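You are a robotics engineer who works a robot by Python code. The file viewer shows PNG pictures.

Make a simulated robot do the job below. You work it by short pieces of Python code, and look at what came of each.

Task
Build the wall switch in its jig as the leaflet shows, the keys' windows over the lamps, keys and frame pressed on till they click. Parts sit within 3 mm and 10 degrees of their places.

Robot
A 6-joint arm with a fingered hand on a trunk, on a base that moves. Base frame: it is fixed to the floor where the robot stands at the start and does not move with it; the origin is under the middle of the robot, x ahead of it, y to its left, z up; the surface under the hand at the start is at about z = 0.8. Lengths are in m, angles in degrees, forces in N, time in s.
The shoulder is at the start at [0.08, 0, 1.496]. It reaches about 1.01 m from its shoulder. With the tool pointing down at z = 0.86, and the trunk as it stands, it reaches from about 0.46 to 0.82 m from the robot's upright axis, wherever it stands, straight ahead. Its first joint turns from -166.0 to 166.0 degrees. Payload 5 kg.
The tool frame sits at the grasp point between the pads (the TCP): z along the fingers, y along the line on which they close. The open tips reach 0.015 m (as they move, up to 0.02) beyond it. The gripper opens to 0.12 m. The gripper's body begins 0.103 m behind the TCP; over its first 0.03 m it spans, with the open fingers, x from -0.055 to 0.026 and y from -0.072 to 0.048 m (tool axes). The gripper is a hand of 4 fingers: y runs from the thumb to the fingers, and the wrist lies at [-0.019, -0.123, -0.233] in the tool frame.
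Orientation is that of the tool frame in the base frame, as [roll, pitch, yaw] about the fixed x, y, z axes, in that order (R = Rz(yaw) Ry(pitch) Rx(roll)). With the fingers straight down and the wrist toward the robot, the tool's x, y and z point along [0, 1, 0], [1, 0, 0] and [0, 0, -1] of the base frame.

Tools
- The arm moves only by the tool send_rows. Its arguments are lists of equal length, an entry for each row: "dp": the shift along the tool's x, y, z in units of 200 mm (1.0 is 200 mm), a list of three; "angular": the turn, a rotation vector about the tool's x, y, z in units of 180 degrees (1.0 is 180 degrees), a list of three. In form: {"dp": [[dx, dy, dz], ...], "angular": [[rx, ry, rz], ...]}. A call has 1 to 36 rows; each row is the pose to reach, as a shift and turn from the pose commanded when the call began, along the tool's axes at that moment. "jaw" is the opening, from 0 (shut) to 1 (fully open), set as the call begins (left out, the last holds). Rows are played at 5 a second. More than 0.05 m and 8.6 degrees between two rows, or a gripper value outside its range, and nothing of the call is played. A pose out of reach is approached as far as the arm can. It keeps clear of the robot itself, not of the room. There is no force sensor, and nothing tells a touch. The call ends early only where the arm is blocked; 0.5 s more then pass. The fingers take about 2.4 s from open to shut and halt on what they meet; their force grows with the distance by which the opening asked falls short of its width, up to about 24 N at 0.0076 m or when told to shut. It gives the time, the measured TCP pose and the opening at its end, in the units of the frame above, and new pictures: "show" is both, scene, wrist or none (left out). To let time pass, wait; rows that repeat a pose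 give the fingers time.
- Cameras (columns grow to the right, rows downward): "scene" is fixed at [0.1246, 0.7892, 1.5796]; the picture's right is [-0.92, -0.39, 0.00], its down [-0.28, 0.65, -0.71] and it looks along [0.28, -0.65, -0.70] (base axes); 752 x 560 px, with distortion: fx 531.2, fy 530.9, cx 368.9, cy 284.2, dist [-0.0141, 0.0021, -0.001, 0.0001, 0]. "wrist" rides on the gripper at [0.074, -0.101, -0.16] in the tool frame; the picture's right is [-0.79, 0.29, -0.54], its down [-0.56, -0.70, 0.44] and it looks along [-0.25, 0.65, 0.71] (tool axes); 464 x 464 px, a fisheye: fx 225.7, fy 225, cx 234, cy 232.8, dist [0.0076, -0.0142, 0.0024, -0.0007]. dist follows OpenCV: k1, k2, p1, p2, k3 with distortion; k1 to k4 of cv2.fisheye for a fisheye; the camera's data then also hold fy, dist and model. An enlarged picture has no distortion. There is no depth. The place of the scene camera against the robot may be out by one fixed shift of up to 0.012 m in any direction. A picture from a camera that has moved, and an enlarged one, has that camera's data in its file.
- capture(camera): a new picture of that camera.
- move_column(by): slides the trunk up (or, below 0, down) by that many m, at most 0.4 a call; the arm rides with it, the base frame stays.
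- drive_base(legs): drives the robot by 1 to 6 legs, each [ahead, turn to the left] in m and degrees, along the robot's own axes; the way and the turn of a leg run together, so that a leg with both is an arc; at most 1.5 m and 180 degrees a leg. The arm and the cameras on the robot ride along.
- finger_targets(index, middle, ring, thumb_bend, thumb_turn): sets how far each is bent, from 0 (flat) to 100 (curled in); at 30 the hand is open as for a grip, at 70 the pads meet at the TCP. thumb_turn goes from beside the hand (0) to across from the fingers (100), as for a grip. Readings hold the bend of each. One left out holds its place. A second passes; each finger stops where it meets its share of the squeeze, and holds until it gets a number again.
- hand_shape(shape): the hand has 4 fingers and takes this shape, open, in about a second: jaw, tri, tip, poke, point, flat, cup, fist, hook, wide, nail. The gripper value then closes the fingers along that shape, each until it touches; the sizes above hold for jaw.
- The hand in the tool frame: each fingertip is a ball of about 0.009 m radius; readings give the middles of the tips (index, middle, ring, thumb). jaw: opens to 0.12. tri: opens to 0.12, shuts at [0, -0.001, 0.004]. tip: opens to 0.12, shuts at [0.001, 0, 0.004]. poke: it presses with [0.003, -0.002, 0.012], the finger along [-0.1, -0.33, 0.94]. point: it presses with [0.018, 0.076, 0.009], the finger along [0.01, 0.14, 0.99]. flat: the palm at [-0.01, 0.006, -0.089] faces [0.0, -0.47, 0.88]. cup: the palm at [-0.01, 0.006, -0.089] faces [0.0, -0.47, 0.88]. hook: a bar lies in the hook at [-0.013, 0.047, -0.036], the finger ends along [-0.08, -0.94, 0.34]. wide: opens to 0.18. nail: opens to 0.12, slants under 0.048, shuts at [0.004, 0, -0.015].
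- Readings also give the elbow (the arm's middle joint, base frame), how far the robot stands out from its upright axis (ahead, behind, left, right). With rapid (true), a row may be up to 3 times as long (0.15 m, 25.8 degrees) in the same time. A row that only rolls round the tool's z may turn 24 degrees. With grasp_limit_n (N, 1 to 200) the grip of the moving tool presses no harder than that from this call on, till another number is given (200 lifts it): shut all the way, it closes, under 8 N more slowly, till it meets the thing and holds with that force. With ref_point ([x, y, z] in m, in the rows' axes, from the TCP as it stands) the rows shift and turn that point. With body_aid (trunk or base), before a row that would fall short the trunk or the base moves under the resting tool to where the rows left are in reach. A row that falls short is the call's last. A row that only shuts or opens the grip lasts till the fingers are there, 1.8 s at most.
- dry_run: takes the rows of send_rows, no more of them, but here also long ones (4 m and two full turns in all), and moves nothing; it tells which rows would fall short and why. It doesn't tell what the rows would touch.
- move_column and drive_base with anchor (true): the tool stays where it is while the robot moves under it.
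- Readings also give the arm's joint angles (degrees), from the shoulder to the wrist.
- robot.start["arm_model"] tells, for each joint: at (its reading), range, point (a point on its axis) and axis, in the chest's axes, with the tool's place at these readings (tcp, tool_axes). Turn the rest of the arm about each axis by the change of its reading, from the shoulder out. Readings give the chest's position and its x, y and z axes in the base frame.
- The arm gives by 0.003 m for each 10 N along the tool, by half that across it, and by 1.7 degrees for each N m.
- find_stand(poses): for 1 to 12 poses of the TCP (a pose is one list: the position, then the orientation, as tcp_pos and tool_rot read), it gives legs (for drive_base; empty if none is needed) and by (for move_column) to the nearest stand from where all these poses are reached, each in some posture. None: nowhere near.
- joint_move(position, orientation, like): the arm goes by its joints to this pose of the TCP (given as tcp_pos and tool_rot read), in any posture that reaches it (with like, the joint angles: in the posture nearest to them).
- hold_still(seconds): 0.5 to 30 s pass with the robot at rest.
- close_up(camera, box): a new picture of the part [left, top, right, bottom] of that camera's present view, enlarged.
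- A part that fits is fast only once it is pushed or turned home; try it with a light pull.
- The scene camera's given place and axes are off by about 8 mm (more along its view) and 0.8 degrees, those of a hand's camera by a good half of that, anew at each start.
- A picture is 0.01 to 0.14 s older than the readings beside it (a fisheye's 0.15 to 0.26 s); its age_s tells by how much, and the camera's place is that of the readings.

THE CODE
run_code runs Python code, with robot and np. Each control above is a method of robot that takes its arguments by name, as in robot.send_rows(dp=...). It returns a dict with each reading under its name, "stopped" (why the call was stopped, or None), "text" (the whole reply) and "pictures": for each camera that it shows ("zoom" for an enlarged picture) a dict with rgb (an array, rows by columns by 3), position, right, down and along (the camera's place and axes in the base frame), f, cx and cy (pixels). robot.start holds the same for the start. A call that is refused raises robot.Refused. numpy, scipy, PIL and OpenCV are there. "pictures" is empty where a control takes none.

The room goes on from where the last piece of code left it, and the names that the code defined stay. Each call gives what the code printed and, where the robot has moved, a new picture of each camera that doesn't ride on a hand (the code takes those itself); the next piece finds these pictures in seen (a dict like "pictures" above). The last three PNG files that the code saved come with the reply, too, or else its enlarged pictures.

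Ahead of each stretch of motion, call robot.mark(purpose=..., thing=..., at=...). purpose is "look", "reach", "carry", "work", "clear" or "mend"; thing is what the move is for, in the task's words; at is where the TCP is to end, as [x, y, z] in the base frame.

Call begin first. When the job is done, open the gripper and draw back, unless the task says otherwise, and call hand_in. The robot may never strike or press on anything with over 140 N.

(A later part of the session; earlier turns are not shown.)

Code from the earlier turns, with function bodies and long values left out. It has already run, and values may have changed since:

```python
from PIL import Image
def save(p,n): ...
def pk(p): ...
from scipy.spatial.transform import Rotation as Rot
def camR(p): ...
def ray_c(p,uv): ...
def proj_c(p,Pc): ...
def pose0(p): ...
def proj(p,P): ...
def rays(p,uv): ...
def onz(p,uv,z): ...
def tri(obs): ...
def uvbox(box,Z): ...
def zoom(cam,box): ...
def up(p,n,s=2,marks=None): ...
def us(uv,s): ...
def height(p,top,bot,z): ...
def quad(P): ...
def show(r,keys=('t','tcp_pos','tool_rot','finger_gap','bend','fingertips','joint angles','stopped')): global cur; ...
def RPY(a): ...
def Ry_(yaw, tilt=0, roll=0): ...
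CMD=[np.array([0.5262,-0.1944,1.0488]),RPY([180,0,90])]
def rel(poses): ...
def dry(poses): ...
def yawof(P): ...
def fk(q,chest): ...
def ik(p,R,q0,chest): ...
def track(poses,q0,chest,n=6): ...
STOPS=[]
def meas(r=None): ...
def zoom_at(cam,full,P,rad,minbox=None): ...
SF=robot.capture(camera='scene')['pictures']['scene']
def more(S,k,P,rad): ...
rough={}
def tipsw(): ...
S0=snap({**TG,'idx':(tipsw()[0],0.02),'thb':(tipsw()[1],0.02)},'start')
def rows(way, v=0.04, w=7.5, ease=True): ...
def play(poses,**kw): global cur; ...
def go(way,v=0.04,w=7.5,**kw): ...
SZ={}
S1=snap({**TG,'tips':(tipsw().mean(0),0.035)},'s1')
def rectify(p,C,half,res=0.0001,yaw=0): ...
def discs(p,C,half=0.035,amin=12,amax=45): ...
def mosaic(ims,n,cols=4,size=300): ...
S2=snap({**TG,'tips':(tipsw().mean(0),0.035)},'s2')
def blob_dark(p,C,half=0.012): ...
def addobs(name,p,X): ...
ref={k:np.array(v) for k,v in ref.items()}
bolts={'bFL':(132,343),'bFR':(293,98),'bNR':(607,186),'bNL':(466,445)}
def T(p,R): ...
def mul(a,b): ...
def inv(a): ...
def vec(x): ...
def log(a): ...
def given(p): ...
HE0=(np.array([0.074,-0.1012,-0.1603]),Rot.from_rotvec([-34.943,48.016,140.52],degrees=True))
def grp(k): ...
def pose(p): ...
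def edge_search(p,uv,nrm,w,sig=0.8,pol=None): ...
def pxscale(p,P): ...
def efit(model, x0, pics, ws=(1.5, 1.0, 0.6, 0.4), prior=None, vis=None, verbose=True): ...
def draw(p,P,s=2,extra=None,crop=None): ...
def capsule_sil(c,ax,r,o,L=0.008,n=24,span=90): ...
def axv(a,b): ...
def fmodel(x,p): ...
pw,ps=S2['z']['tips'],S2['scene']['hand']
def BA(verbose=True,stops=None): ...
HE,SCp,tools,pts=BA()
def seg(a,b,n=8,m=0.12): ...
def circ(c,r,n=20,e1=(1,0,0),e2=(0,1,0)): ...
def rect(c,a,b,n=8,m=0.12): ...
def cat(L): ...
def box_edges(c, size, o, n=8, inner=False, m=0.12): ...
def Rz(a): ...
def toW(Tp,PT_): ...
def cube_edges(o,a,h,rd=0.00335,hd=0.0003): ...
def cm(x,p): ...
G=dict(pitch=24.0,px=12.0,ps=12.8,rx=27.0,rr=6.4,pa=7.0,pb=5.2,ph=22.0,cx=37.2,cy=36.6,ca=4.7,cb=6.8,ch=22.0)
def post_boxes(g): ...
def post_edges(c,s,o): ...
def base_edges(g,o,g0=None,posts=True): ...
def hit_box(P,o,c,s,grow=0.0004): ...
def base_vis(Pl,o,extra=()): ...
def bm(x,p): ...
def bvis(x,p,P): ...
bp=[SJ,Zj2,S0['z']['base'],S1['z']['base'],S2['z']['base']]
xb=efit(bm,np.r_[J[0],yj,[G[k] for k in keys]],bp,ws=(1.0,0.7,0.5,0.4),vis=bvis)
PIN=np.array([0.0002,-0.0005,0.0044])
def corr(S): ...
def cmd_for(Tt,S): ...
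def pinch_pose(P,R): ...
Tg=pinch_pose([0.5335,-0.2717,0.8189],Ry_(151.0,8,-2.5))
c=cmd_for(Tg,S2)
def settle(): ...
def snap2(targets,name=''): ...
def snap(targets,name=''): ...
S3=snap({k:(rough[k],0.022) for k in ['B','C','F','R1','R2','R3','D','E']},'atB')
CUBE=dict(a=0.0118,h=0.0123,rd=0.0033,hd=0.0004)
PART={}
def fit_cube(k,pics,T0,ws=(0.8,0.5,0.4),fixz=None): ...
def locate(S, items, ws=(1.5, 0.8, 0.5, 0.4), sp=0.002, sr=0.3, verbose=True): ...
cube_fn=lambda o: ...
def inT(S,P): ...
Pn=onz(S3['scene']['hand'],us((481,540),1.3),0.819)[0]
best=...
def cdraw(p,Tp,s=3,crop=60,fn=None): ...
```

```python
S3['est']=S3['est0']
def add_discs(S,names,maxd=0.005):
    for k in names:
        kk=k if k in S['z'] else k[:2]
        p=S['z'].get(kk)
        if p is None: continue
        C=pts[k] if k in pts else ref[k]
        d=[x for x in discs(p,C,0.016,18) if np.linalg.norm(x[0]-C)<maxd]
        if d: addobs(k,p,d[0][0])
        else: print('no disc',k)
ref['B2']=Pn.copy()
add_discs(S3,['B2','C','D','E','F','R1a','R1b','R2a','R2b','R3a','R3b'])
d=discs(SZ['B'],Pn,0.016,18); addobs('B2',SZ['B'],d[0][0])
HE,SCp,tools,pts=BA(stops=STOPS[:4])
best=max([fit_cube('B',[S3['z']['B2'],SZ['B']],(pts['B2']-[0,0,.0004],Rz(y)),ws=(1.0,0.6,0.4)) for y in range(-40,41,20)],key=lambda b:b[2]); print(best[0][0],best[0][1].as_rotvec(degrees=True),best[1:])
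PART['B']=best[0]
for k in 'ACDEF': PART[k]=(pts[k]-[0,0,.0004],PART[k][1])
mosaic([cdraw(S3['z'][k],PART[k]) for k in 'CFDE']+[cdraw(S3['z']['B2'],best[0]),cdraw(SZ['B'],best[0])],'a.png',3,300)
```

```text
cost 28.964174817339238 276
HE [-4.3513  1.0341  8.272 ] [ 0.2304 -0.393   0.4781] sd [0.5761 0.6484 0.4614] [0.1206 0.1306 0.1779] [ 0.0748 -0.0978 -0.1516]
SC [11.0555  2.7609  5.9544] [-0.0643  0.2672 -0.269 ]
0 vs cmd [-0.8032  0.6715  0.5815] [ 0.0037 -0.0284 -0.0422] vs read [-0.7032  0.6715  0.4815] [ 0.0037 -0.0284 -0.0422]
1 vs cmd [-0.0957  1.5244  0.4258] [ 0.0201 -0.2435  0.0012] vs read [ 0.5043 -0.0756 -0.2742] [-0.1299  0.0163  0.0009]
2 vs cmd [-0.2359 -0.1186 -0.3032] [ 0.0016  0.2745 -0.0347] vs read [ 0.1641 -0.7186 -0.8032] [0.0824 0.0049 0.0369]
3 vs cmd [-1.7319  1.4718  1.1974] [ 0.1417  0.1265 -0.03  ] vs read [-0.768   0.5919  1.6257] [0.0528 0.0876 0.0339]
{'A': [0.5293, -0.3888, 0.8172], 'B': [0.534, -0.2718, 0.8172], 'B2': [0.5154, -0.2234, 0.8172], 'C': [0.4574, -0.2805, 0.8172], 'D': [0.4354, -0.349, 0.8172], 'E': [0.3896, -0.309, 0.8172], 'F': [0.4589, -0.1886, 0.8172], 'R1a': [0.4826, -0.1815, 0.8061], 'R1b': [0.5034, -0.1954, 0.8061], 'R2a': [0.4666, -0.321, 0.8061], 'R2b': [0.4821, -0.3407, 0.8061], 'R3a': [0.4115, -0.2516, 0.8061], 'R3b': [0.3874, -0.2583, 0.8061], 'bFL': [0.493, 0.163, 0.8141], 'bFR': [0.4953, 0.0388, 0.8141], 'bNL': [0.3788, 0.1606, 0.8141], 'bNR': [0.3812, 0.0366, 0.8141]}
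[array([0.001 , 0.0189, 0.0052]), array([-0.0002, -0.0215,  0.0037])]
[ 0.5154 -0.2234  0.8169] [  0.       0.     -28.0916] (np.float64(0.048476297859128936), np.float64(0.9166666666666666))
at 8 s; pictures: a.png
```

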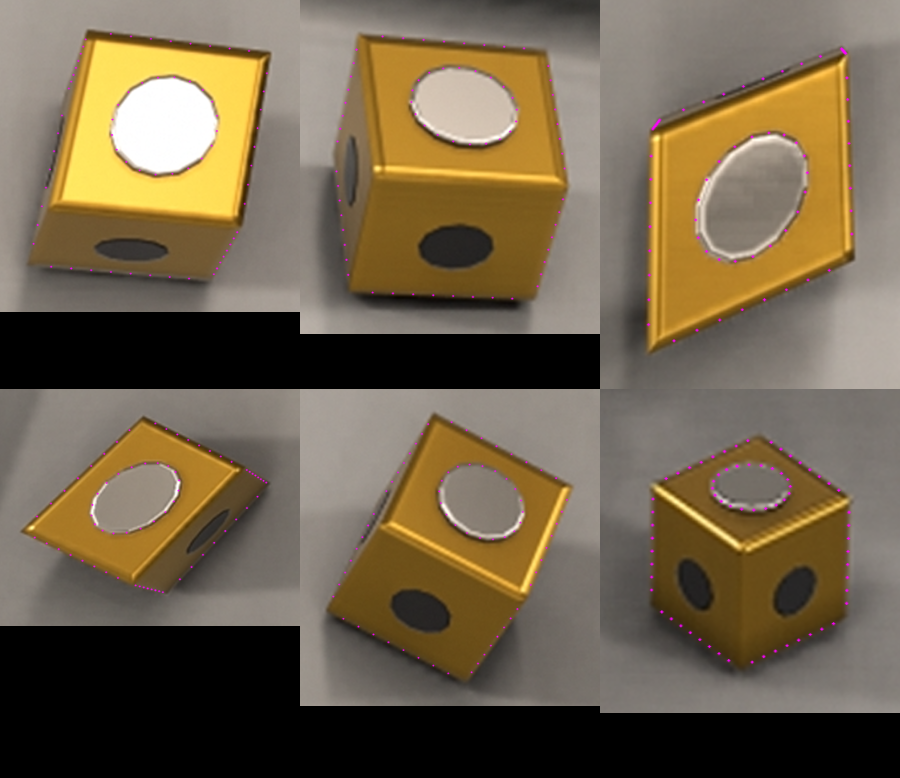

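```python
ZT=PART['B'][0][2]
Tg=pinch_pose(PART['B'][0]+[0,0,0.0003],Ry_(151.9,8,-2.5))
c=(Tg[0]-np.array([-0.001,0.0008,0.0007]),Tg[1]); print(c[0])
robot.mark(purpose='mend',thing='first terminal, which has shifted on the tray',at=c[0].round(4).tolist())
p0=CMD[0]
r=go([(p0+[0,0,0.016],c[1]),(p0*0.5+c[0]*0.5+[0,0,0.024],c[1]),(c[0]+[0,0,0.017],c[1]),c],v=[0.016,0.027,0.027,0.006])
rough['B']=PART['B'][0]
S4=snap({k:(rough[k],0.022) for k in ['B','C','F','R1','R2','R3','D','E']},'atB')
S4['z']['B2']=S4['z']['B']
add_discs(S4,['B2','C','D','E','F','R1a','R1b','R2a','R2b','R3a','R3b'])
HE,SCp,tools,pts=BA(stops=STOPS[:5])
PART['B']=(pts['B2']-[0,0,.0004],PART['B'][1])
print('cube top in tool',inT(S4,PART['B'][0])*1000)
Image.fromarray(cdraw(S4['z']['B'],PART['B'],2,None)).save('a.png'); up(zoom_at('scene',SF,PART['B'][0],0.04),'b.png',1.2)
```

```text
[ 0.5172 -0.2243  0.8208]
t 9.8 tcp [ 0.5157 -0.224   0.8217] rot [177.6, -8.0, 151.9] err mm [-1.5  0.3  0.9] deg [-0.09  0.05  0.01] gap 0.0214 tips [[0.0025, 0.0193, 0.0061], [-0.0003, -0.0218, 0.004]] stopped None
cost 35.7706319619586 321
HE [-4.122   1.0731  8.3469] [ 0.2338 -0.4373  0.4505] sd [0.5478 0.6078 0.4492] [0.1135 0.1246 0.1678] [ 0.0745 -0.0977 -0.1516]
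SC [11.7688  2.491   6.1983] [-0.0679  0.2446 -0.2977]
0 vs cmd [-0.8159  0.5997  0.5983] [-0.0049 -0.0389 -0.0472] vs read [-0.7159  0.5997  0.4983] [-0.0049 -0.0389 -0.0472]
1 vs cmd [-0.1535  1.4499  0.4559] [ 0.0244 -0.2561 -0.0031] vs read [ 0.4465 -0.1501 -0.2441] [-0.1256  0.0037 -0.0034]
2 vs cmd [-0.3333 -0.2274 -0.2342] [ 0.0168  0.2598 -0.0416] vs read [ 0.0667 -0.8274 -0.7342] [ 0.0975 -0.0099  0.03  ]
3 vs cmd [-1.84    1.3653  1.2894] [ 0.1526  0.1056 -0.0358] vs read [-0.8762  0.4854  1.7177] [0.0637 0.0666 0.0281]
4 vs cmd [-1.5535  1.3856  0.274 ] [-0.1385  0.1436  0.0434] vs read [-0.0304  1.1077 -0.6274] [-0.0511  0.097   0.0295]
{'A': [0.5294, -0.3889, 0.8173], 'B': [0.534, -0.2719, 0.8173], 'B2': [0.5154, -0.2235, 0.8173], 'C': [0.4574, -0.2807, 0.8173], 'D': [0.4355, -0.3492, 0.8173], 'E': [0.3897, -0.3092, 0.8173], 'F': [0.4589, -0.1888, 0.8173], 'R1a': [0.4825, -0.1817, 0.8062], 'R1b': [0.5034, -0.1955, 0.8062], 'R2a': [0.4667, -0.3212, 0.8062], 'R2b': [0.4821, -0.3408, 0.8062], 'R3a': [0.4115, -0.2518, 0.8062], 'R3b': [0.3874, -0.2586, 0.8062], 'bFL': [0.4927, 0.1628, 0.8142], 'bFR': [0.4951, 0.0386, 0.8142], 'bNL': [0.3786, 0.1603, 0.8142], 'bNR': [0.3811, 0.0363, 0.8142]}
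[array([0.0009, 0.019 , 0.0052]), array([-0.0004, -0.0214,  0.0037])]
cube top in tool [-0.6146 -0.8174  4.0968]
at 10 s; pictures: scene, a.png, b.png
```

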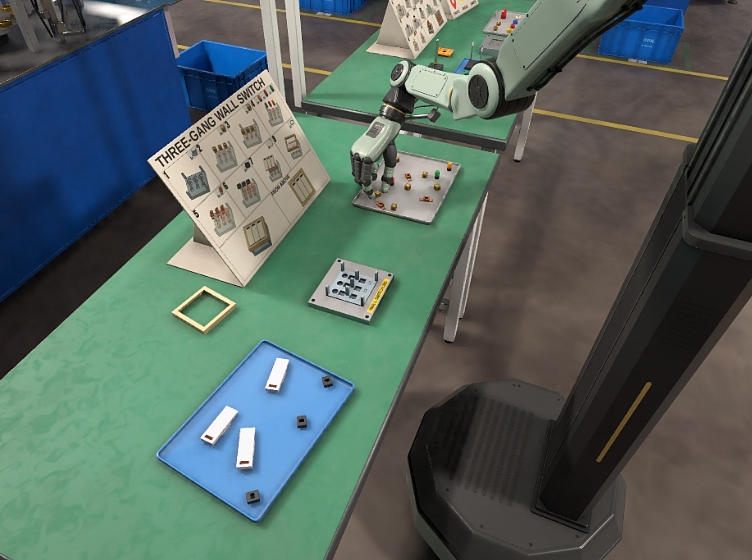

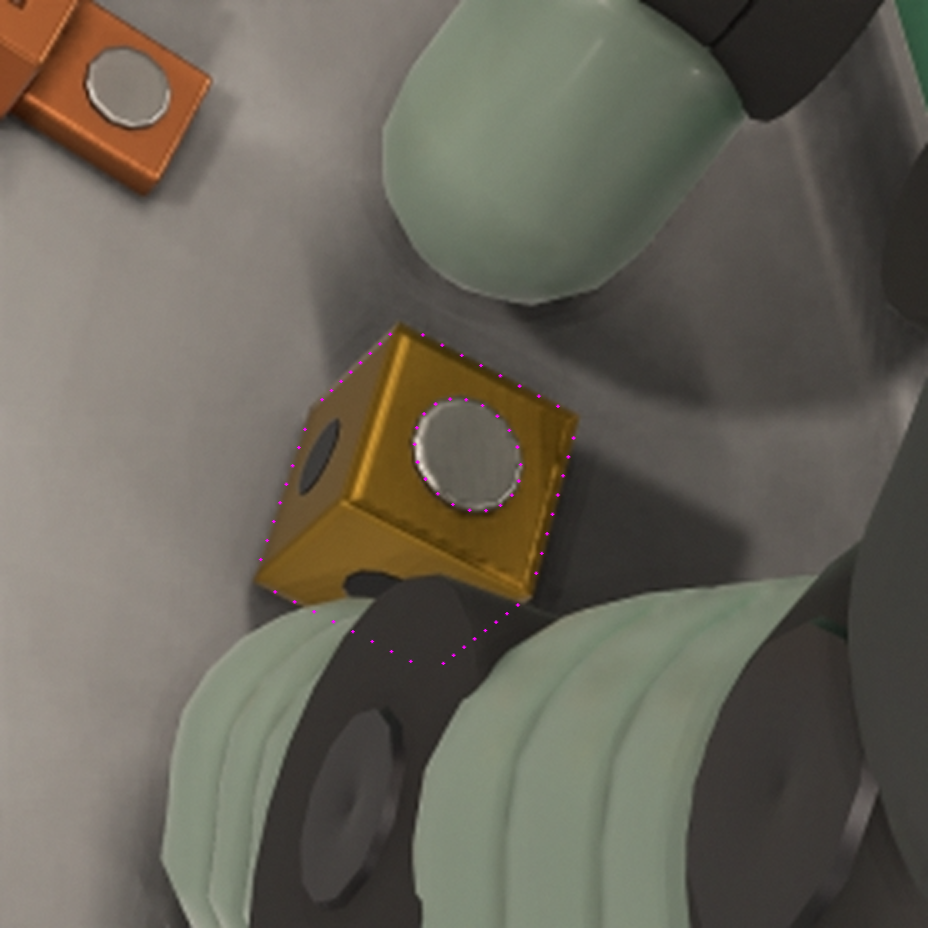

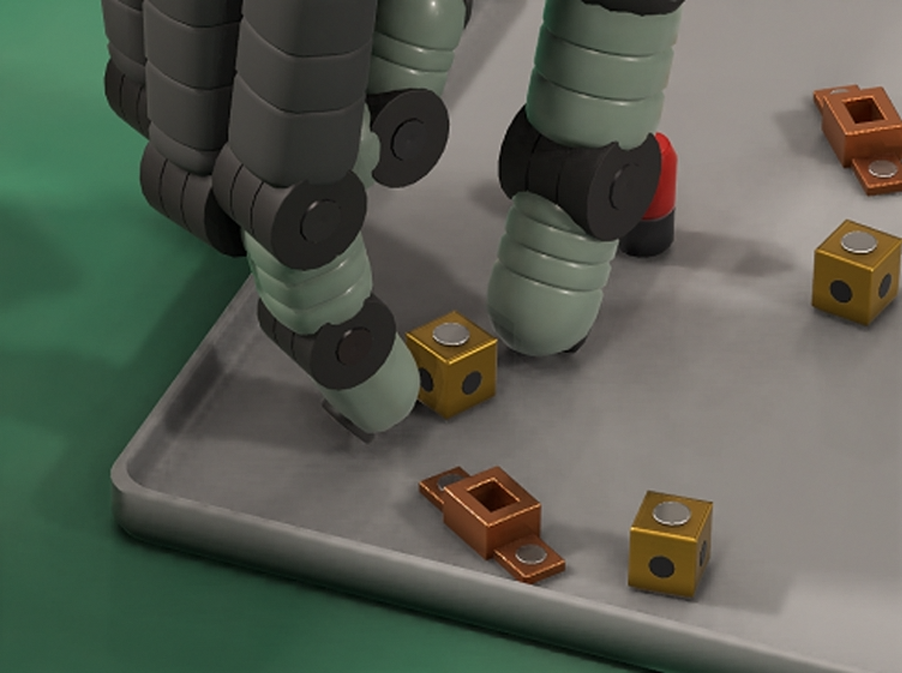

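```python
robot.mark(purpose='reach',thing='first terminal',at=CMD[0].round(4).tolist())
r=play([(CMD[0]+CMD[1].apply([-0.0007,0,0]),CMD[1])],jaw=0.0,grasp_limit_n=5)
S5=snap({k:(rough[k],0.022) for k in ['B','C','F','R1','R2','R3','D','E']},'gripB')
add_discs(S5,['C','D','E','F','R1a','R1b','R2a','R2b','R3a','R3b'])
HE,SCp,tools,pts=BA(stops=STOPS[:6])
S5['scene']['B']=zoom_at('scene',SF,PART['B'][0],0.04)
Image.fromarray(cdraw(S5['z']['B'],PART['B'],2,None)).save('a.png'); Image.fromarray(cdraw(S5['scene']['B'],PART['B'],2,250)).save('b.png')
```

```text
t 11.3 tcp [ 0.5163 -0.2239  0.8213] rot [177.6, -8.0, 151.9] err mm [-1.5  0.7  0.6] deg [-0.09  0.05  0.01] gap 0.0104 tips [[0.0021, 0.0132, 0.0052], [-0.0003, -0.0128, 0.0031]] stopped None
cost 39.796138378808685 363
HE [-4.0408  1.0922  8.3474] [ 0.2299 -0.4534  0.4397] sd [0.5331 0.5865 0.4425] [0.1097 0.1217 0.1628] [ 0.0745 -0.0977 -0.1517]
SC [12.2705  2.2418  6.6022] [-0.0691  0.2306 -0.3138]
0 vs cmd [-0.8329  0.5707  0.6076] [-0.0068 -0.0413 -0.039 ] vs read [-0.7329  0.5707  0.5076] [-0.0068 -0.0413 -0.039 ]
1 vs cmd [-0.1919  1.4742  0.5089] [ 0.0294 -0.2586  0.0057] vs read [ 0.4081 -0.1258 -0.1911] [-0.1206  0.0012  0.0054]
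2 vs cmd [-0.4248 -0.1595 -0.1336] [ 0.0272  0.254  -0.0343] vs read [-0.0248 -0.7595 -0.6336] [ 0.108  -0.0156  0.0373]
3 vs cmd [-1.9293  1.4313  1.4143] [ 0.1623  0.0989 -0.0283] vs read [-0.9654  0.5514  1.8425] [0.0734 0.0599 0.0356]
4 vs cmd [-1.6543  1.4226  0.3985] [-0.1284  0.1392  0.0509] vs read [-0.1312  1.1448 -0.5029] [-0.041   0.0925  0.037 ]
5 vs cmd [-0.9838  0.8999 -0.2697] [-0.1801  0.1075  0.0033] vs read [ 0.5509  0.1955 -0.8686] [-0.0927  0.0608 -0.0107]
{'A': [0.5293, -0.3888, 0.8175], 'B': [0.5339, -0.2719, 0.8175], 'B2': [0.5153, -0.2235, 0.8175], 'C': [0.4573, -0.2808, 0.8175], 'D': [0.4355, -0.3492, 0.8175], 'E': [0.3897, -0.3093, 0.8175], 'F': [0.4588, -0.1888, 0.8175], 'R1a': [0.4824, -0.1817, 0.8064], 'R1b': [0.5033, -0.1956, 0.8064], 'R2a': [0.4666, -0.3212, 0.8064], 'R2b': [0.4821, -0.3408, 0.8064], 'R3a': [0.4115, -0.2518, 0.8064], 'R3b': [0.3874, -0.2586, 0.8064], 'bFL': [0.4925, 0.1626, 0.8144], 'bFR': [0.4949, 0.0384, 0.8144], 'bNL': [0.3784, 0.1601, 0.8144], 'bNR': [0.3809, 0.0361, 0.8144]}
[array([0.0009, 0.0189, 0.0052]), array([-0.0004, -0.0214,  0.0036])]
at 11 s; pictures: scene, a.png, b.png
```

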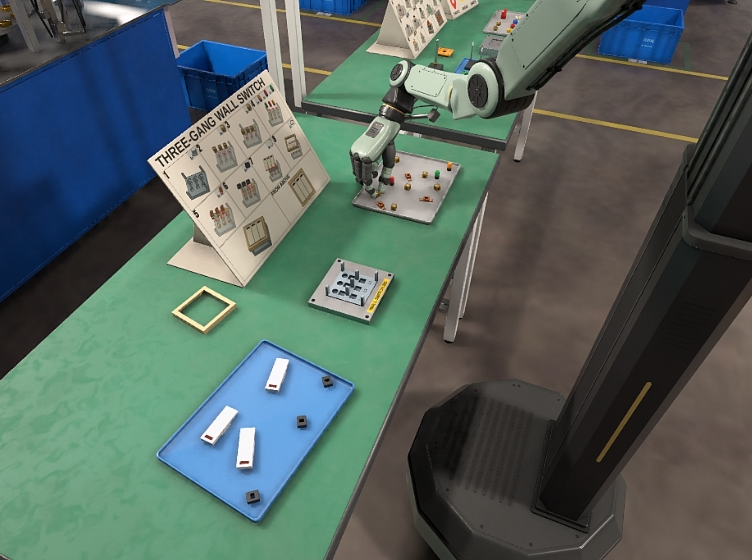

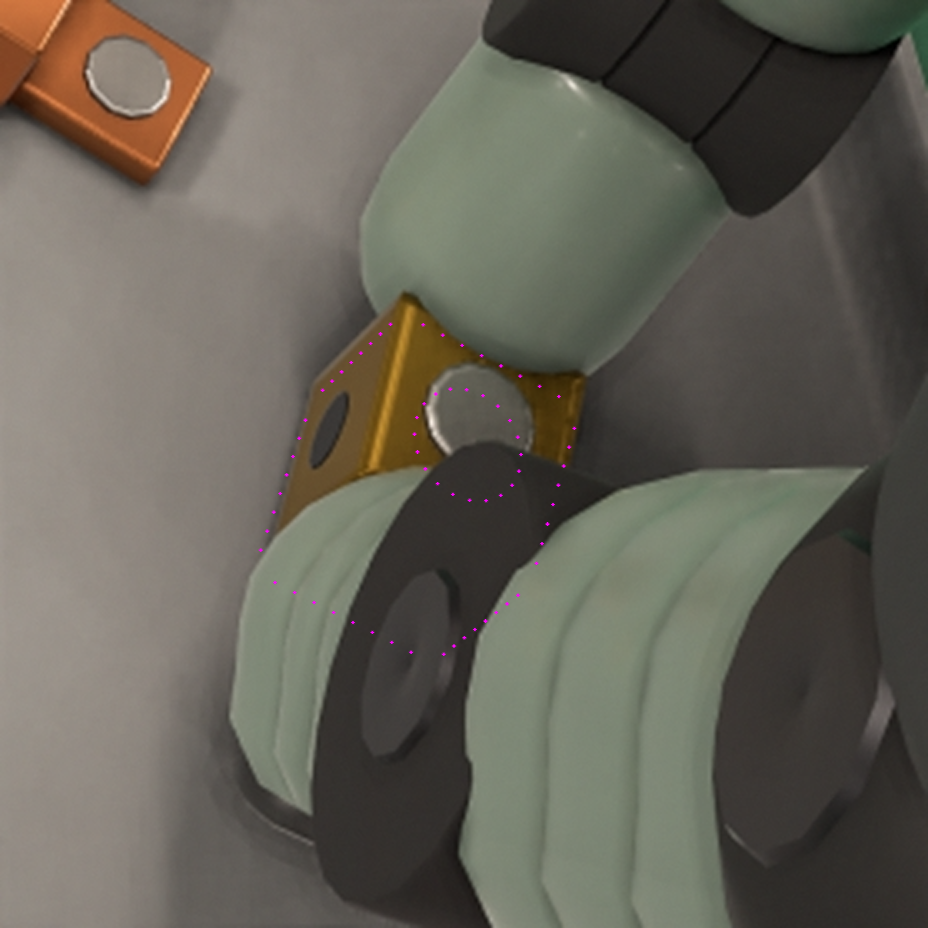

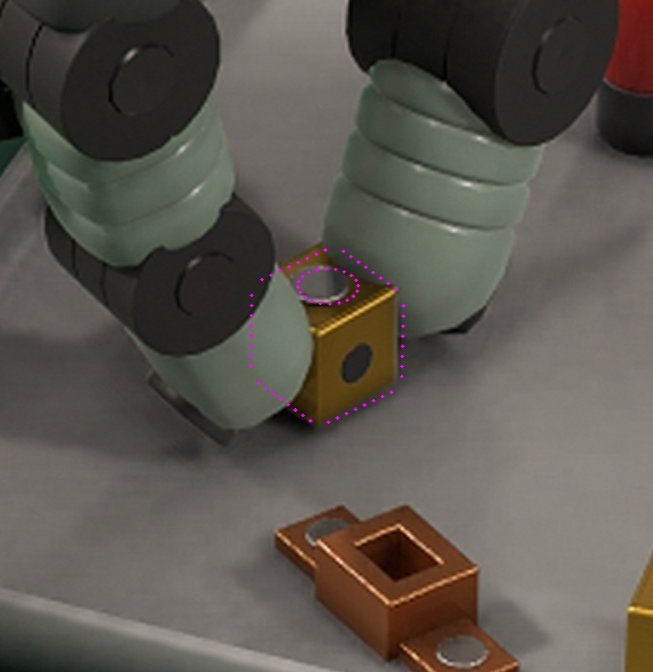

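```python
def fit_base(pics,J0,ws=(1.0,0.7,0.5,0.4),extra=()):
    y0=J0[1].as_rotvec(degrees=True)[2]
    def m(x,p): return toW((x[:3],Rz(x[3])),base_edges(G,J0[1].inv().apply(pose(p)[0]-J0[0])))
    def v(x,p,P): return base_vis(J0[1].inv().apply(P-J0[0]),J0[1].inv().apply(pose(p)[0]-J0[0]),extra)
    x=efit(m,np.r_[J0[0],y0],pics,ws=ws,vis=v); return (x[:3],Rz(x[3]))
bm_=np.mean([pts[k] for k in bolts],0)
J=fit_base(bp,(bm_+[0,0,0.0012],Rz(1.1))); JY=J[1].as_rotvec(degrees=True)[2]; print(J[0],JY)
def jw(x,y,z): return J[0]+J[1].apply(np.array([x,y,z])/1000)
# side hole of a cube
def cm2(x,p):
    return toW(PART['B'],circ([-x[2],0,x[0]],x[1],20,(0,1,0),(0,0,1)))
xh=efit(cm2,[-0.007,0.0023,0.006],[S4['z']['B'],SZ['B']],ws=(0.8,0.5,0.4)); print(xh*1000)
Rg=CMD[1]
tgt=pinch_pose(jw(12,24,13.5+28),Ry_(180+JY,8,-2.5))
p0=CMD[0]
way=[(p0+[0,0,0.008],Rg),(p0+[0,0,0.022],Rg),(p0+[-0.005,0.02,0.048],Ry_(153,8,-2.5)),(tgt[0]+[0.005,-0.06,0.016],Ry_(177,8,-2.5)),(tgt[0]+[0,-0.012,0.008],tgt[1]),tgt]
P_=rows(way,v=[0.008,0.014,0.035,0.042,0.03,0.015]); print(len(P_),dry(P_))
```

```text
fit n [273, 278, 187, 236, 216] med mm 0.049 inl 0.96
[0.4367 0.0993 0.8156] 1.1762095343726517
  fit n [20, 17] med mm 0.046 inl 1.0
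[-6.6699  2.2739  6.1176]
15 every row is in reach
fingertips at the last pose, as now bent (base frame): [[0.445, 0.138, 0.858], [0.469, 0.118, 0.921], [0.491, 0.114, 0.927], [0.448, 0.112, 0.858]]
at 11 s; pictures: scene
```

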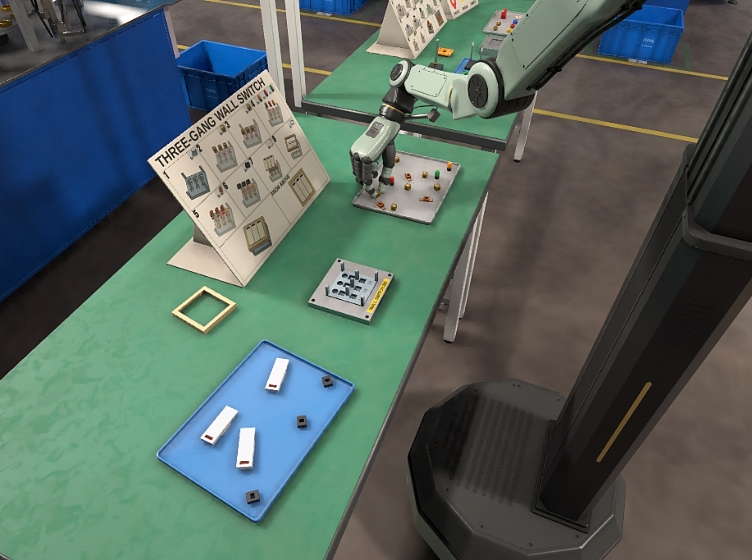

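```python
robot.mark(purpose='carry',thing='first terminal',at=pinch_pose(jw(12,24,11),tgt[1])[0].round(4).tolist())
r=play(P_)
def pinw(): 
    p,R=meas(); return p+R.apply(PIN)
def jsnap(name):
    S=snap({'part':(pinw()-[0,0,0.005],0.02),'base':(J[0],0.045),'near':(jw(-18,-10,0),0.028),'jig':(J[0],0.08)},name)
    S['scene']['part']=zoom_at('scene',SF,pinw()-[0,0,0.012],0.04); return S
S6=jsnap('hover1')
up(S6['z']['part'],'a.png',1.6); up(S6['z']['base'],'b.png',2); up(S6['scene']['part'],'c.png',1.3)
```

```text
t 14.8 tcp [0.4491 0.1227 0.8619] rot [177.5, -8.3, -178.8] err mm [ 0.1 -1.1  0.4] deg [-0.01  0.3   0.02] gap 0.0104 tips [[0.0021, 0.0132, 0.0052], [-0.0003, -0.0128, 0.0031]] stopped None
at 15 s; pictures: scene, a.png, b.png, c.png
```

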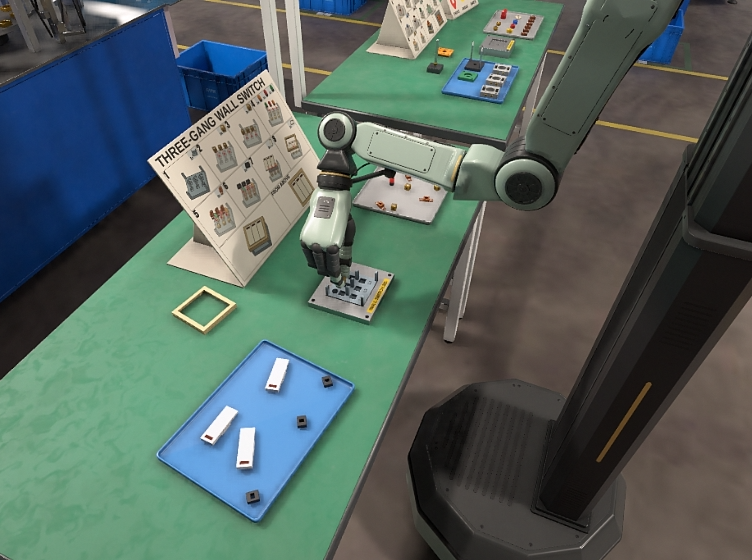

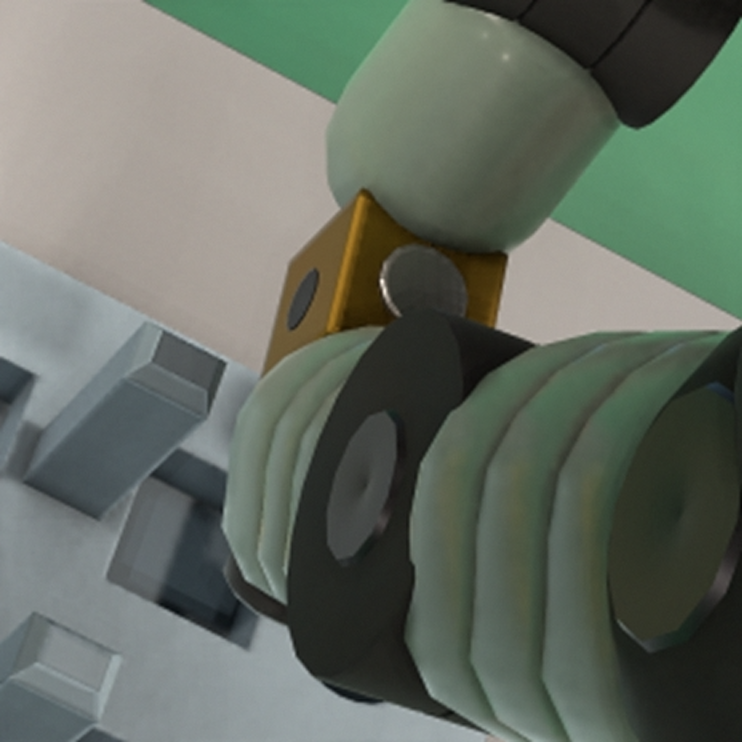

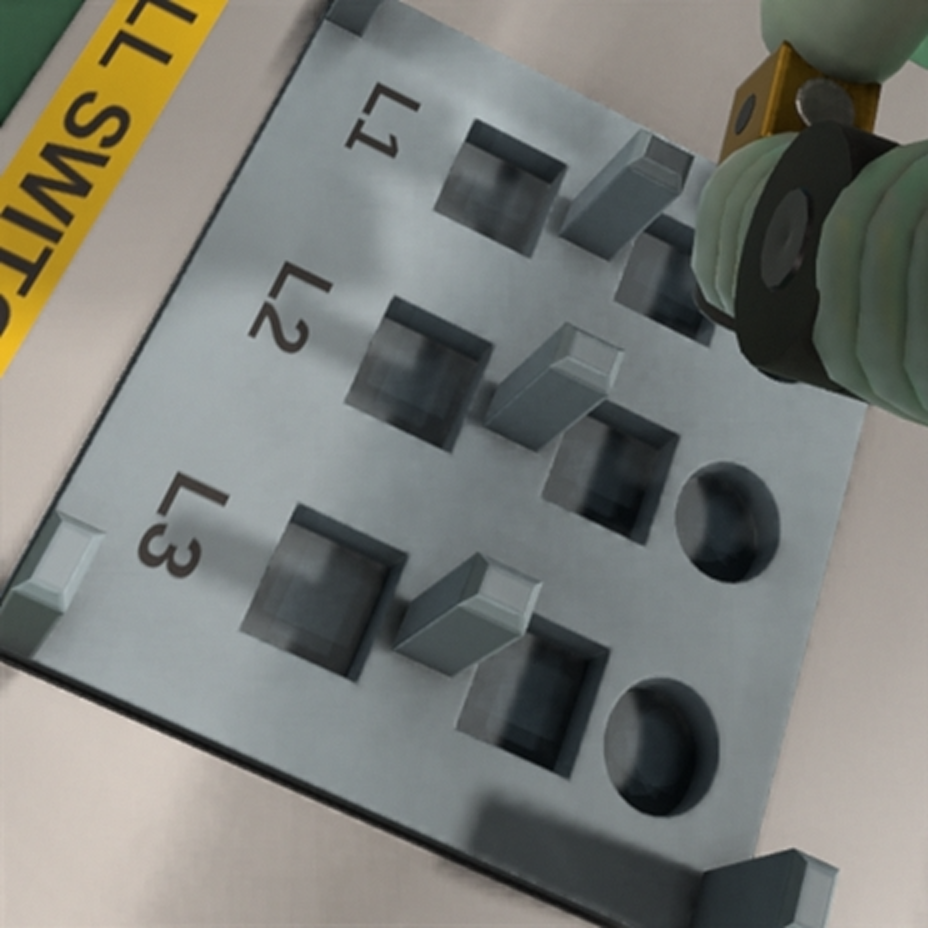

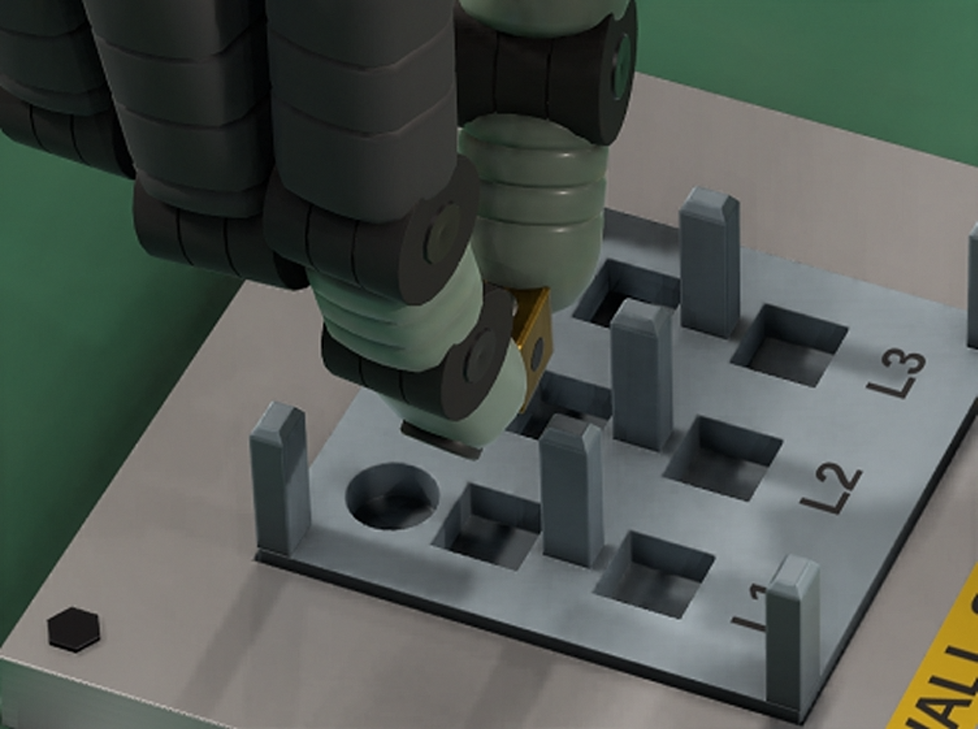

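```python
def seg_dist(P,d,a,b):
    # least distance between rays P+t d (t>0) and the segment a-b
    best=np.full(len(P),9.0)
    for s in np.linspace(0,1,14):
        c=a+(b-a)*s; t=np.maximum(((c-P)*d).sum(1),0); best=np.minimum(best,np.linalg.norm(P+d*t[:,None]-c,axis=1))
    return best
def finger_caps(half):
    i=np.array([0.001,half+0.0081+0.0005,0.005]); t=np.array([-0.0004,-half-0.0094+0.0005,0.0037])
    return [(i,i+[0,0.010,-0.016],0.0088),(i+[0,0.011,-0.017],i+[0.001,0.024,-0.04],0.0125),(i+[0,0.024,-0.04],i+[0.005,0.03,-0.09],0.014),
            (t,t+[0,-0.011,-0.022],0.0100),(t+[-0.005,-0.012,-0.024],t+[0.005,-0.012,-0.024],0.0122),(t+[0,-0.012,-0.024],t+[0.003,-0.025,-0.09],0.014)]
def hand_vis(Pw,ow,tool,half=0.006,grow=0.0005):
    it=inv(tool); P=it[0]+it[1].apply(Pw); o=it[0]+it[1].apply(ow); d=o-P; d/=np.linalg.norm(d,axis=1,keepdims=True)
    ok=np.ones(len(P),bool)
    for a,b,r in finger_caps(half): ok&=seg_dist(P,d,a,b)>r+grow
    return ok
PLACED=[]   # boxes in the jig frame
def locate_jig(S,keys=('base','near'),half=0.006,held=None,ws=(2.0,1.0,0.6,0.4),verbose=True):
    def v(Pl,o):
        ex=list(PLACED)+([held] if held else [])
        return base_vis(Pl,o,ex)&hand_vis(J[0]+J[1].apply(Pl),J[0]+J[1].apply(o),S['est'],half,0.003)
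    return locate(S,[(S['z'][k],J,lambda o:base_edges(G,o),v) for k in keys if k in S['z']],ws=ws,verbose=verbose)
ca=locate_jig(S6); ca=locate_jig(S6,ws=(0.6,0.4))
CUBE.update(a=0.01186,h=0.01235)
def cube_full(o,a,h,rd,hd):
    L=[box_edges([0,0,0],(a,a,h),o,n=14,m=0.06),circ([0,0,hd],rd,30)]
    for k in(0,1):
        for s in(-1,1):
            if (s*o[k]-a/2)/np.linalg.norm(o)>0.12:
                c=np.array([0,0,-0.0067]);c[k]=s*0.00613; L.append(circ(c,0.00228,24,(0,1,0) if k==0 else (1,0,0),(0,0,1)))
    return cat(L)
cube_fn2=lambda o:cube_full(o,**CUBE)
def fit_held(S,pics,T0,fn,half=0.006,ws=(1.2,0.8,0.5,0.35),sp=(1.5,1.5,1.5),sr=(4,4,4),Tprior=None,occl=True,verbose=True):
    cache={}; Tprior=Tprior or T0
    for p in pics:
        o=pose(p)[0]; L=fn(T0[1].inv().apply(o-T0[0])); Pw=toW(T0,L)[0]
        ok=hand_vis(Pw,o,S['est'],half)
        if occl: ok&=base_vis(J[1].inv().apply(Pw-J[0]),J[1].inv().apply(o-J[0]),PLACED)&(Pw[:,2]>J[0][2]+0.0003 if np.linalg.norm(Pw[0,:2]-J[0][:2])<0.07 else True)
        cache[id(p)]=(L[0][ok],L[1][ok])
    pics=[p for p in pics if len(cache[id(p)][0])>3]
    def m(x,p): return toW(mul(T0,vec(x)),cache[id(p)])
    def pr(x):
        e=log(mul(inv(Tprior),mul(T0,vec(x)))); return np.r_[e[:3]*1000/sp,np.degrees(e[3:])/sr]
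    x=efit(m,np.zeros(6),pics,ws=ws,prior=pr,verbose=verbose); Tp=mul(T0,vec(x))
    fit_held.ims=[draw(p,m(x,p)[0],4 if 'stop' not in p else 3,crop=70) for p in pics]
    Jc=efit.s.jac; fit_held.sd=np.sqrt(np.diag(np.linalg.inv(Jc.T@Jc)))
    return Tp
def rep(nm,Tp,frame):
    e=mul(inv(frame),Tp); print(nm,(e[0]*1000).round(2),e[1].as_euler('xyz',degrees=True).round(1))
T5=(PART['B'][0]+Rz(-28).apply([0,0.0015,0]),PART['B'][1])
T5=fit_held(S5,[S5['z']['B'],S5['scene']['B']],T5,cube_fn2,occl=False); ims=fit_held.ims; rep('on floor',T5,PART['B']); H5=mul(inv(S5['est']),T5); rep('in tool',T5,S5['est'])
T6=fit_held(S6,[S6['z']['part'],S6['scene']['part']],mul(S6['est'],H5),cube_fn2); rep('in tool',T6,S6['est']); rep('in jig',T6,J); print(fit_held.sd[:3]*1000,np.degrees(fit_held.sd[3:]))
mosaic(ims+fit_held.ims,'a.png',2,550)
Image.fromarray(draw(S6['z']['base'],ca[id(S6['z']['base'])][0])).save('b.png')
```

```text
fit n [214, 117] med mm 0.053 inl 0.93
  est [0.4473 0.1246 0.8614] vs cmd [-1.72  0.7  -0.06] [0.13 0.45 0.2 ] vs est0 [-2.    0.62 -0.92]
  fit n [208, 112] med mm 0.05 inl 0.92
  est [0.4472 0.1245 0.8615] vs cmd [-1.76  0.69 -0.03] [0.13 0.4  0.18] vs est0 [-2.04  0.61 -0.89]
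  fit n [76, 90] med mm 0.057 inl 0.89
on floor [0.03 1.33 0.7 ] [ 0.1 -0.5  5.3]
in tool [0.96 0.71 3.02] [177.    8.3 174.3]
  fit n [74, 53] med mm 0.055 inl 0.88
in tool [1.  0.7 2.4] [175.3   8.  173.8]
in jig [ 9.74 25.84 43.62] [-1.2  0.1  5.9]
[0.0361 0.0586 0.0577] [0.5562 0.2566 0.2985]
at 15 s; pictures: a.png, b.png
```

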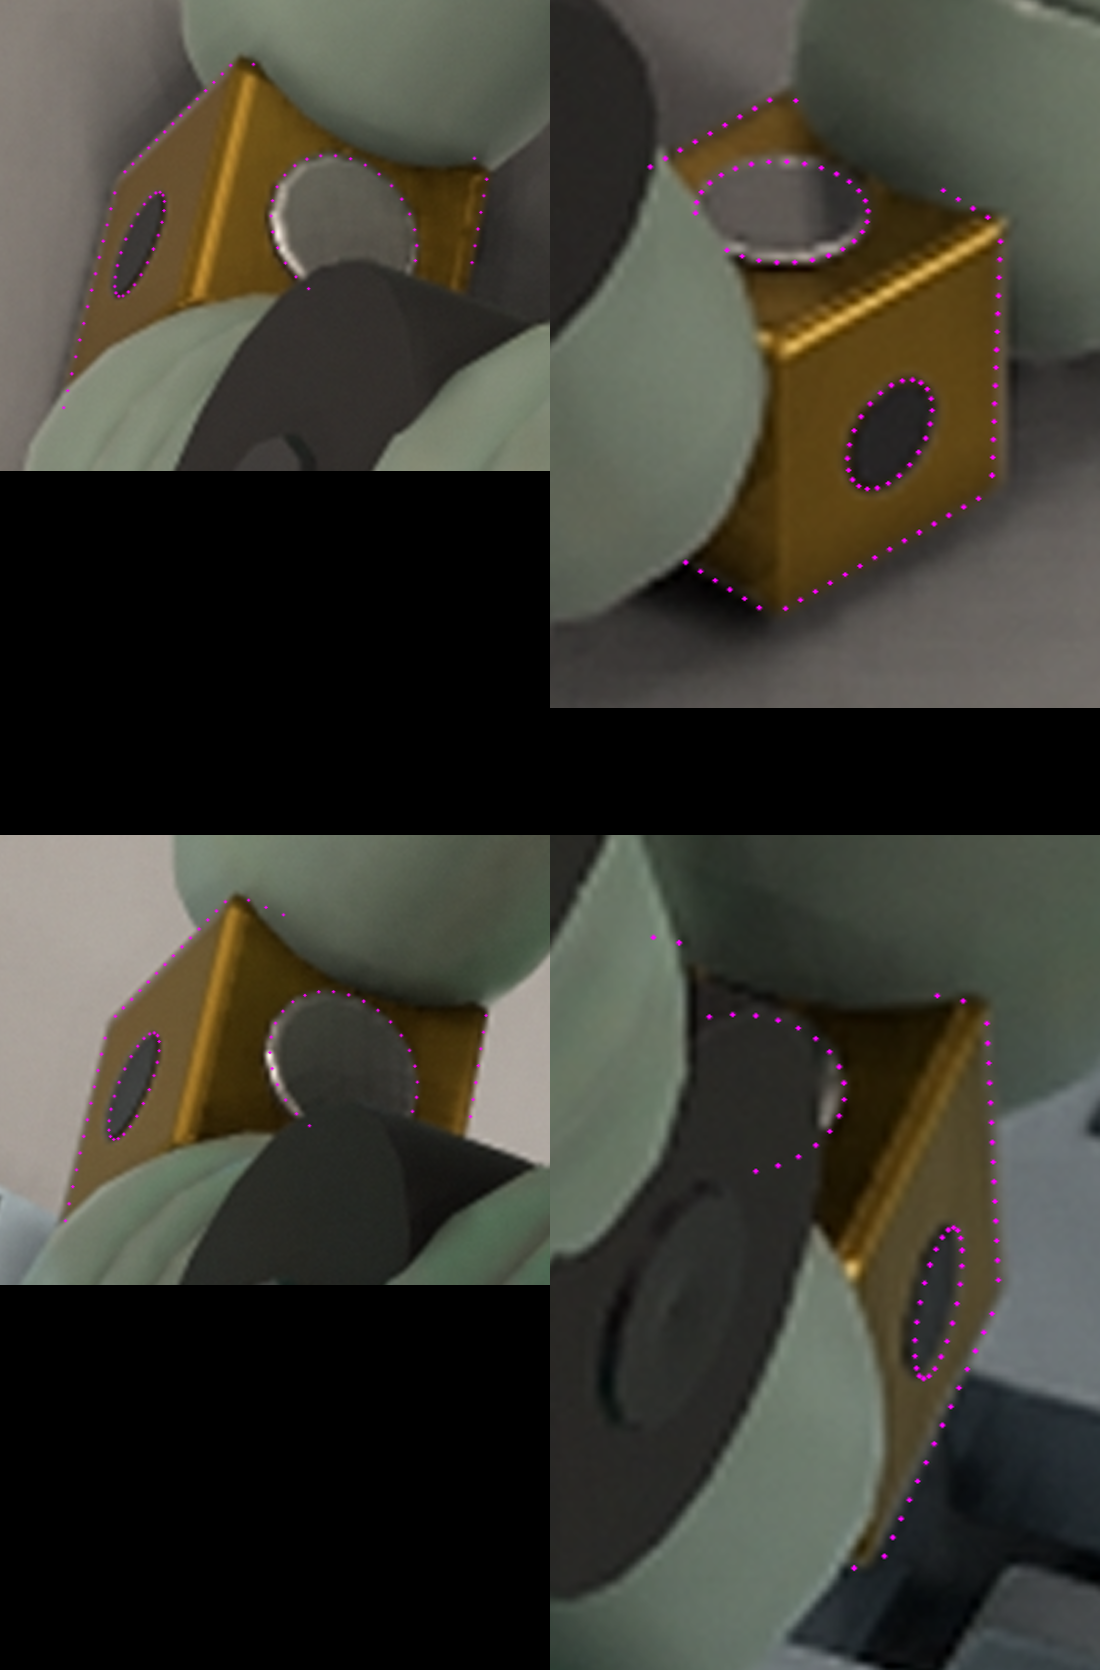

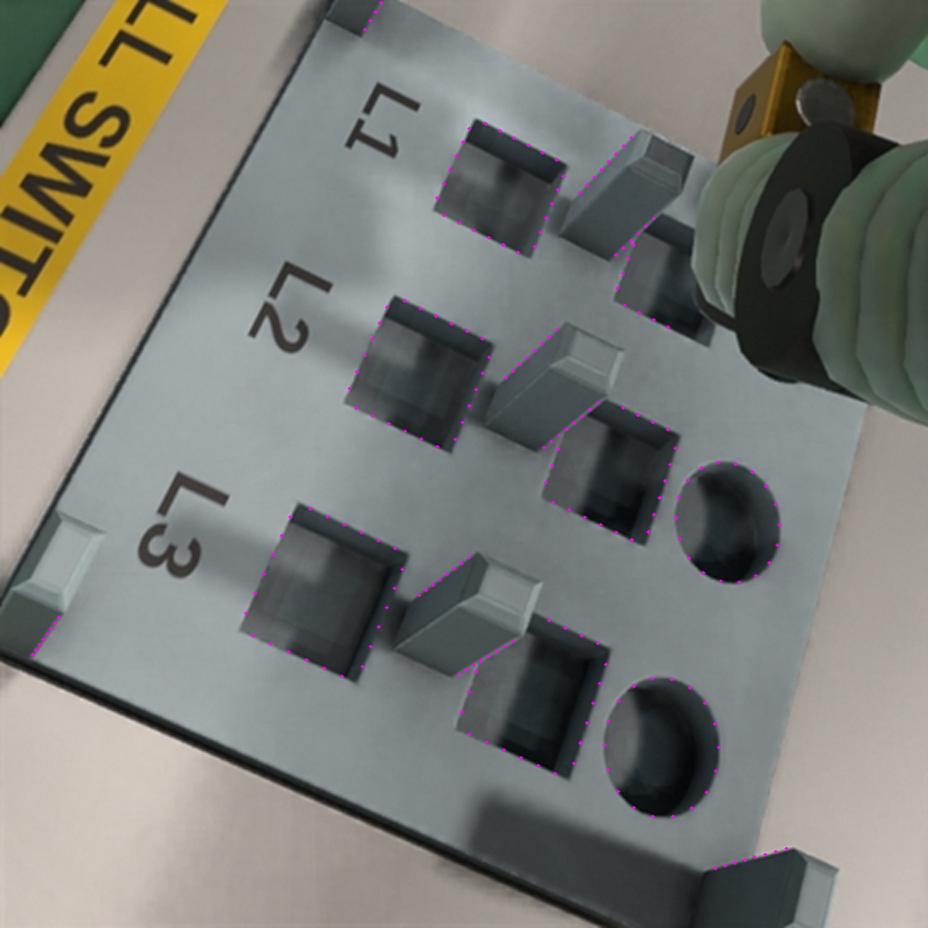

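```python
def box_dist(P,c,s):
    ce=c-[0,0,s[2]/2]; q=np.abs(P-ce)-s/2; return np.linalg.norm(np.maximum(q,0),axis=1)+np.minimum(q.max(1),0)
def clearance(tool,half=0.006,extra=()):
    tj=mul(inv(J),tool); out={}
    i=np.array([0.0022,half+0.0074+0.0007,0.005]); t=np.array([-0.0003,-half-0.0085+0.0007,0.0033])
    caps={'idx':(i,i+[0,0.010,-0.016],0.0087),'idx2':(i+[0,0.011,-0.017],i+[0.001,0.024,-0.04],0.0100),'thb':(t,t+[0,-0.011,-0.023],0.0100)}
    boxes={f'post{j}':(c+[0,0,0.001],s+[0,0,0.001]) for j,(c,s) in enumerate(post_boxes(G))}
    boxes.update({f'placed{j}':(np.array(c),np.array(s)) for j,(c,s) in enumerate(list(PLACED)+list(extra))}); boxes['base']=(np.zeros(3),np.array([0.2,0.2,0.01]))
    for nm,(a,b,r) in caps.items():
        P=tj[0]+tj[1].apply(a+(b-a)*np.linspace(0,1,25)[:,None])
        d={k:round(float(box_dist(P,c,s).min()-r)*1000,1) for k,(c,s) in boxes.items()}
        out[nm]={k:v for k,v in d.items() if v<3}
    return out
def part_cmd(S,Tp,xyz,yaw=0,level=1.0):
    # the command that puts the part's frame at xyz (mm, jig frame), upright, heading yaw
    H=mul(inv(S['est']),Tp); e=mul(inv(J),Tp)[1].as_euler('xyz',degrees=True)
    Tt=(jw(*xyz),J[1]*Rot.from_euler('xyz',[e[0]*(1-level),e[1]*(1-level),yaw],degrees=True)); tool=mul(Tt,inv(H))
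    return cmd_for(tool,S),tool
for z in (15.5,11,9): print(z,clearance(part_cmd(S6,T6,(12,24,z))[1]))
c1,_=part_cmd(S6,T6,(12.3,24,38)); c2,_=part_cmd(S6,T6,(12,24,16))
r=go([c1,c2],v=[0.008,0.0075])
def look(name,Sprev,Tprev,fn,half=0.006,**kw):
    S=jsnap(name); dp,dR=corr(Sprev); S['est']=(S['cmd'][0]+dp,dR*S['cmd'][1]); S['est0']=(S['est'][0],S['est'][1])
    H=mul(inv(Sprev['est']),Tprev)
    locate_jig(S,half=half,verbose=False); locate_jig(S,half=half,ws=(0.6,0.4))
    Tp=fit_held(S,[S['z']['part'],S['scene']['part']],mul(S['est'],H),fn,half,**kw); rep('in tool',Tp,S['est']); rep('in jig',Tp,J)
    mosaic(fit_held.ims,'a.png',2,480); return S,Tp
S7,T7=look('low1',S6,T6,cube_fn2); up(S7['z']['part'],'b.png',1.6)
```

```text
15.5 {'idx': {}, 'idx2': {}, 'thb': {'post1': -0.8}}
11 {'idx': {'base': 0.8}, 'idx2': {}, 'thb': {'post1': -0.8, 'base': -1.0}}
9 {'idx': {'base': -1.2}, 'idx2': {}, 'thb': {'post1': -0.8, 'base': -3.0}}
t 16.1 tcp [0.4505 0.1233 0.8365] rot [176.5, -7.9, 175.3] err mm [-0.7  1.4  2.6] deg [-0.28 -0.12 -0.1 ] gap 0.0087 tips [[0.0019, 0.0153, 0.0044], [0.0005, -0.012, 0.0032]] stopped None
  fit n [166, 105] med mm 0.05 inl 0.94
  est [0.4486 0.1229 0.8361] vs cmd [-2.57  1.04  2.29] [ 0.    0.04 -0.29] vs est0 [-0.81  0.34  2.32]
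  fit n [18, 37] med mm 0.07 inl 0.87
in tool [1.17 2.01 2.95] [ 169.8    8.6 -177.5]
in jig [11.12 25.73 17.88] [-6.8 -0.3 -9. ]
at 16 s; pictures: scene, a.png, b.png
```

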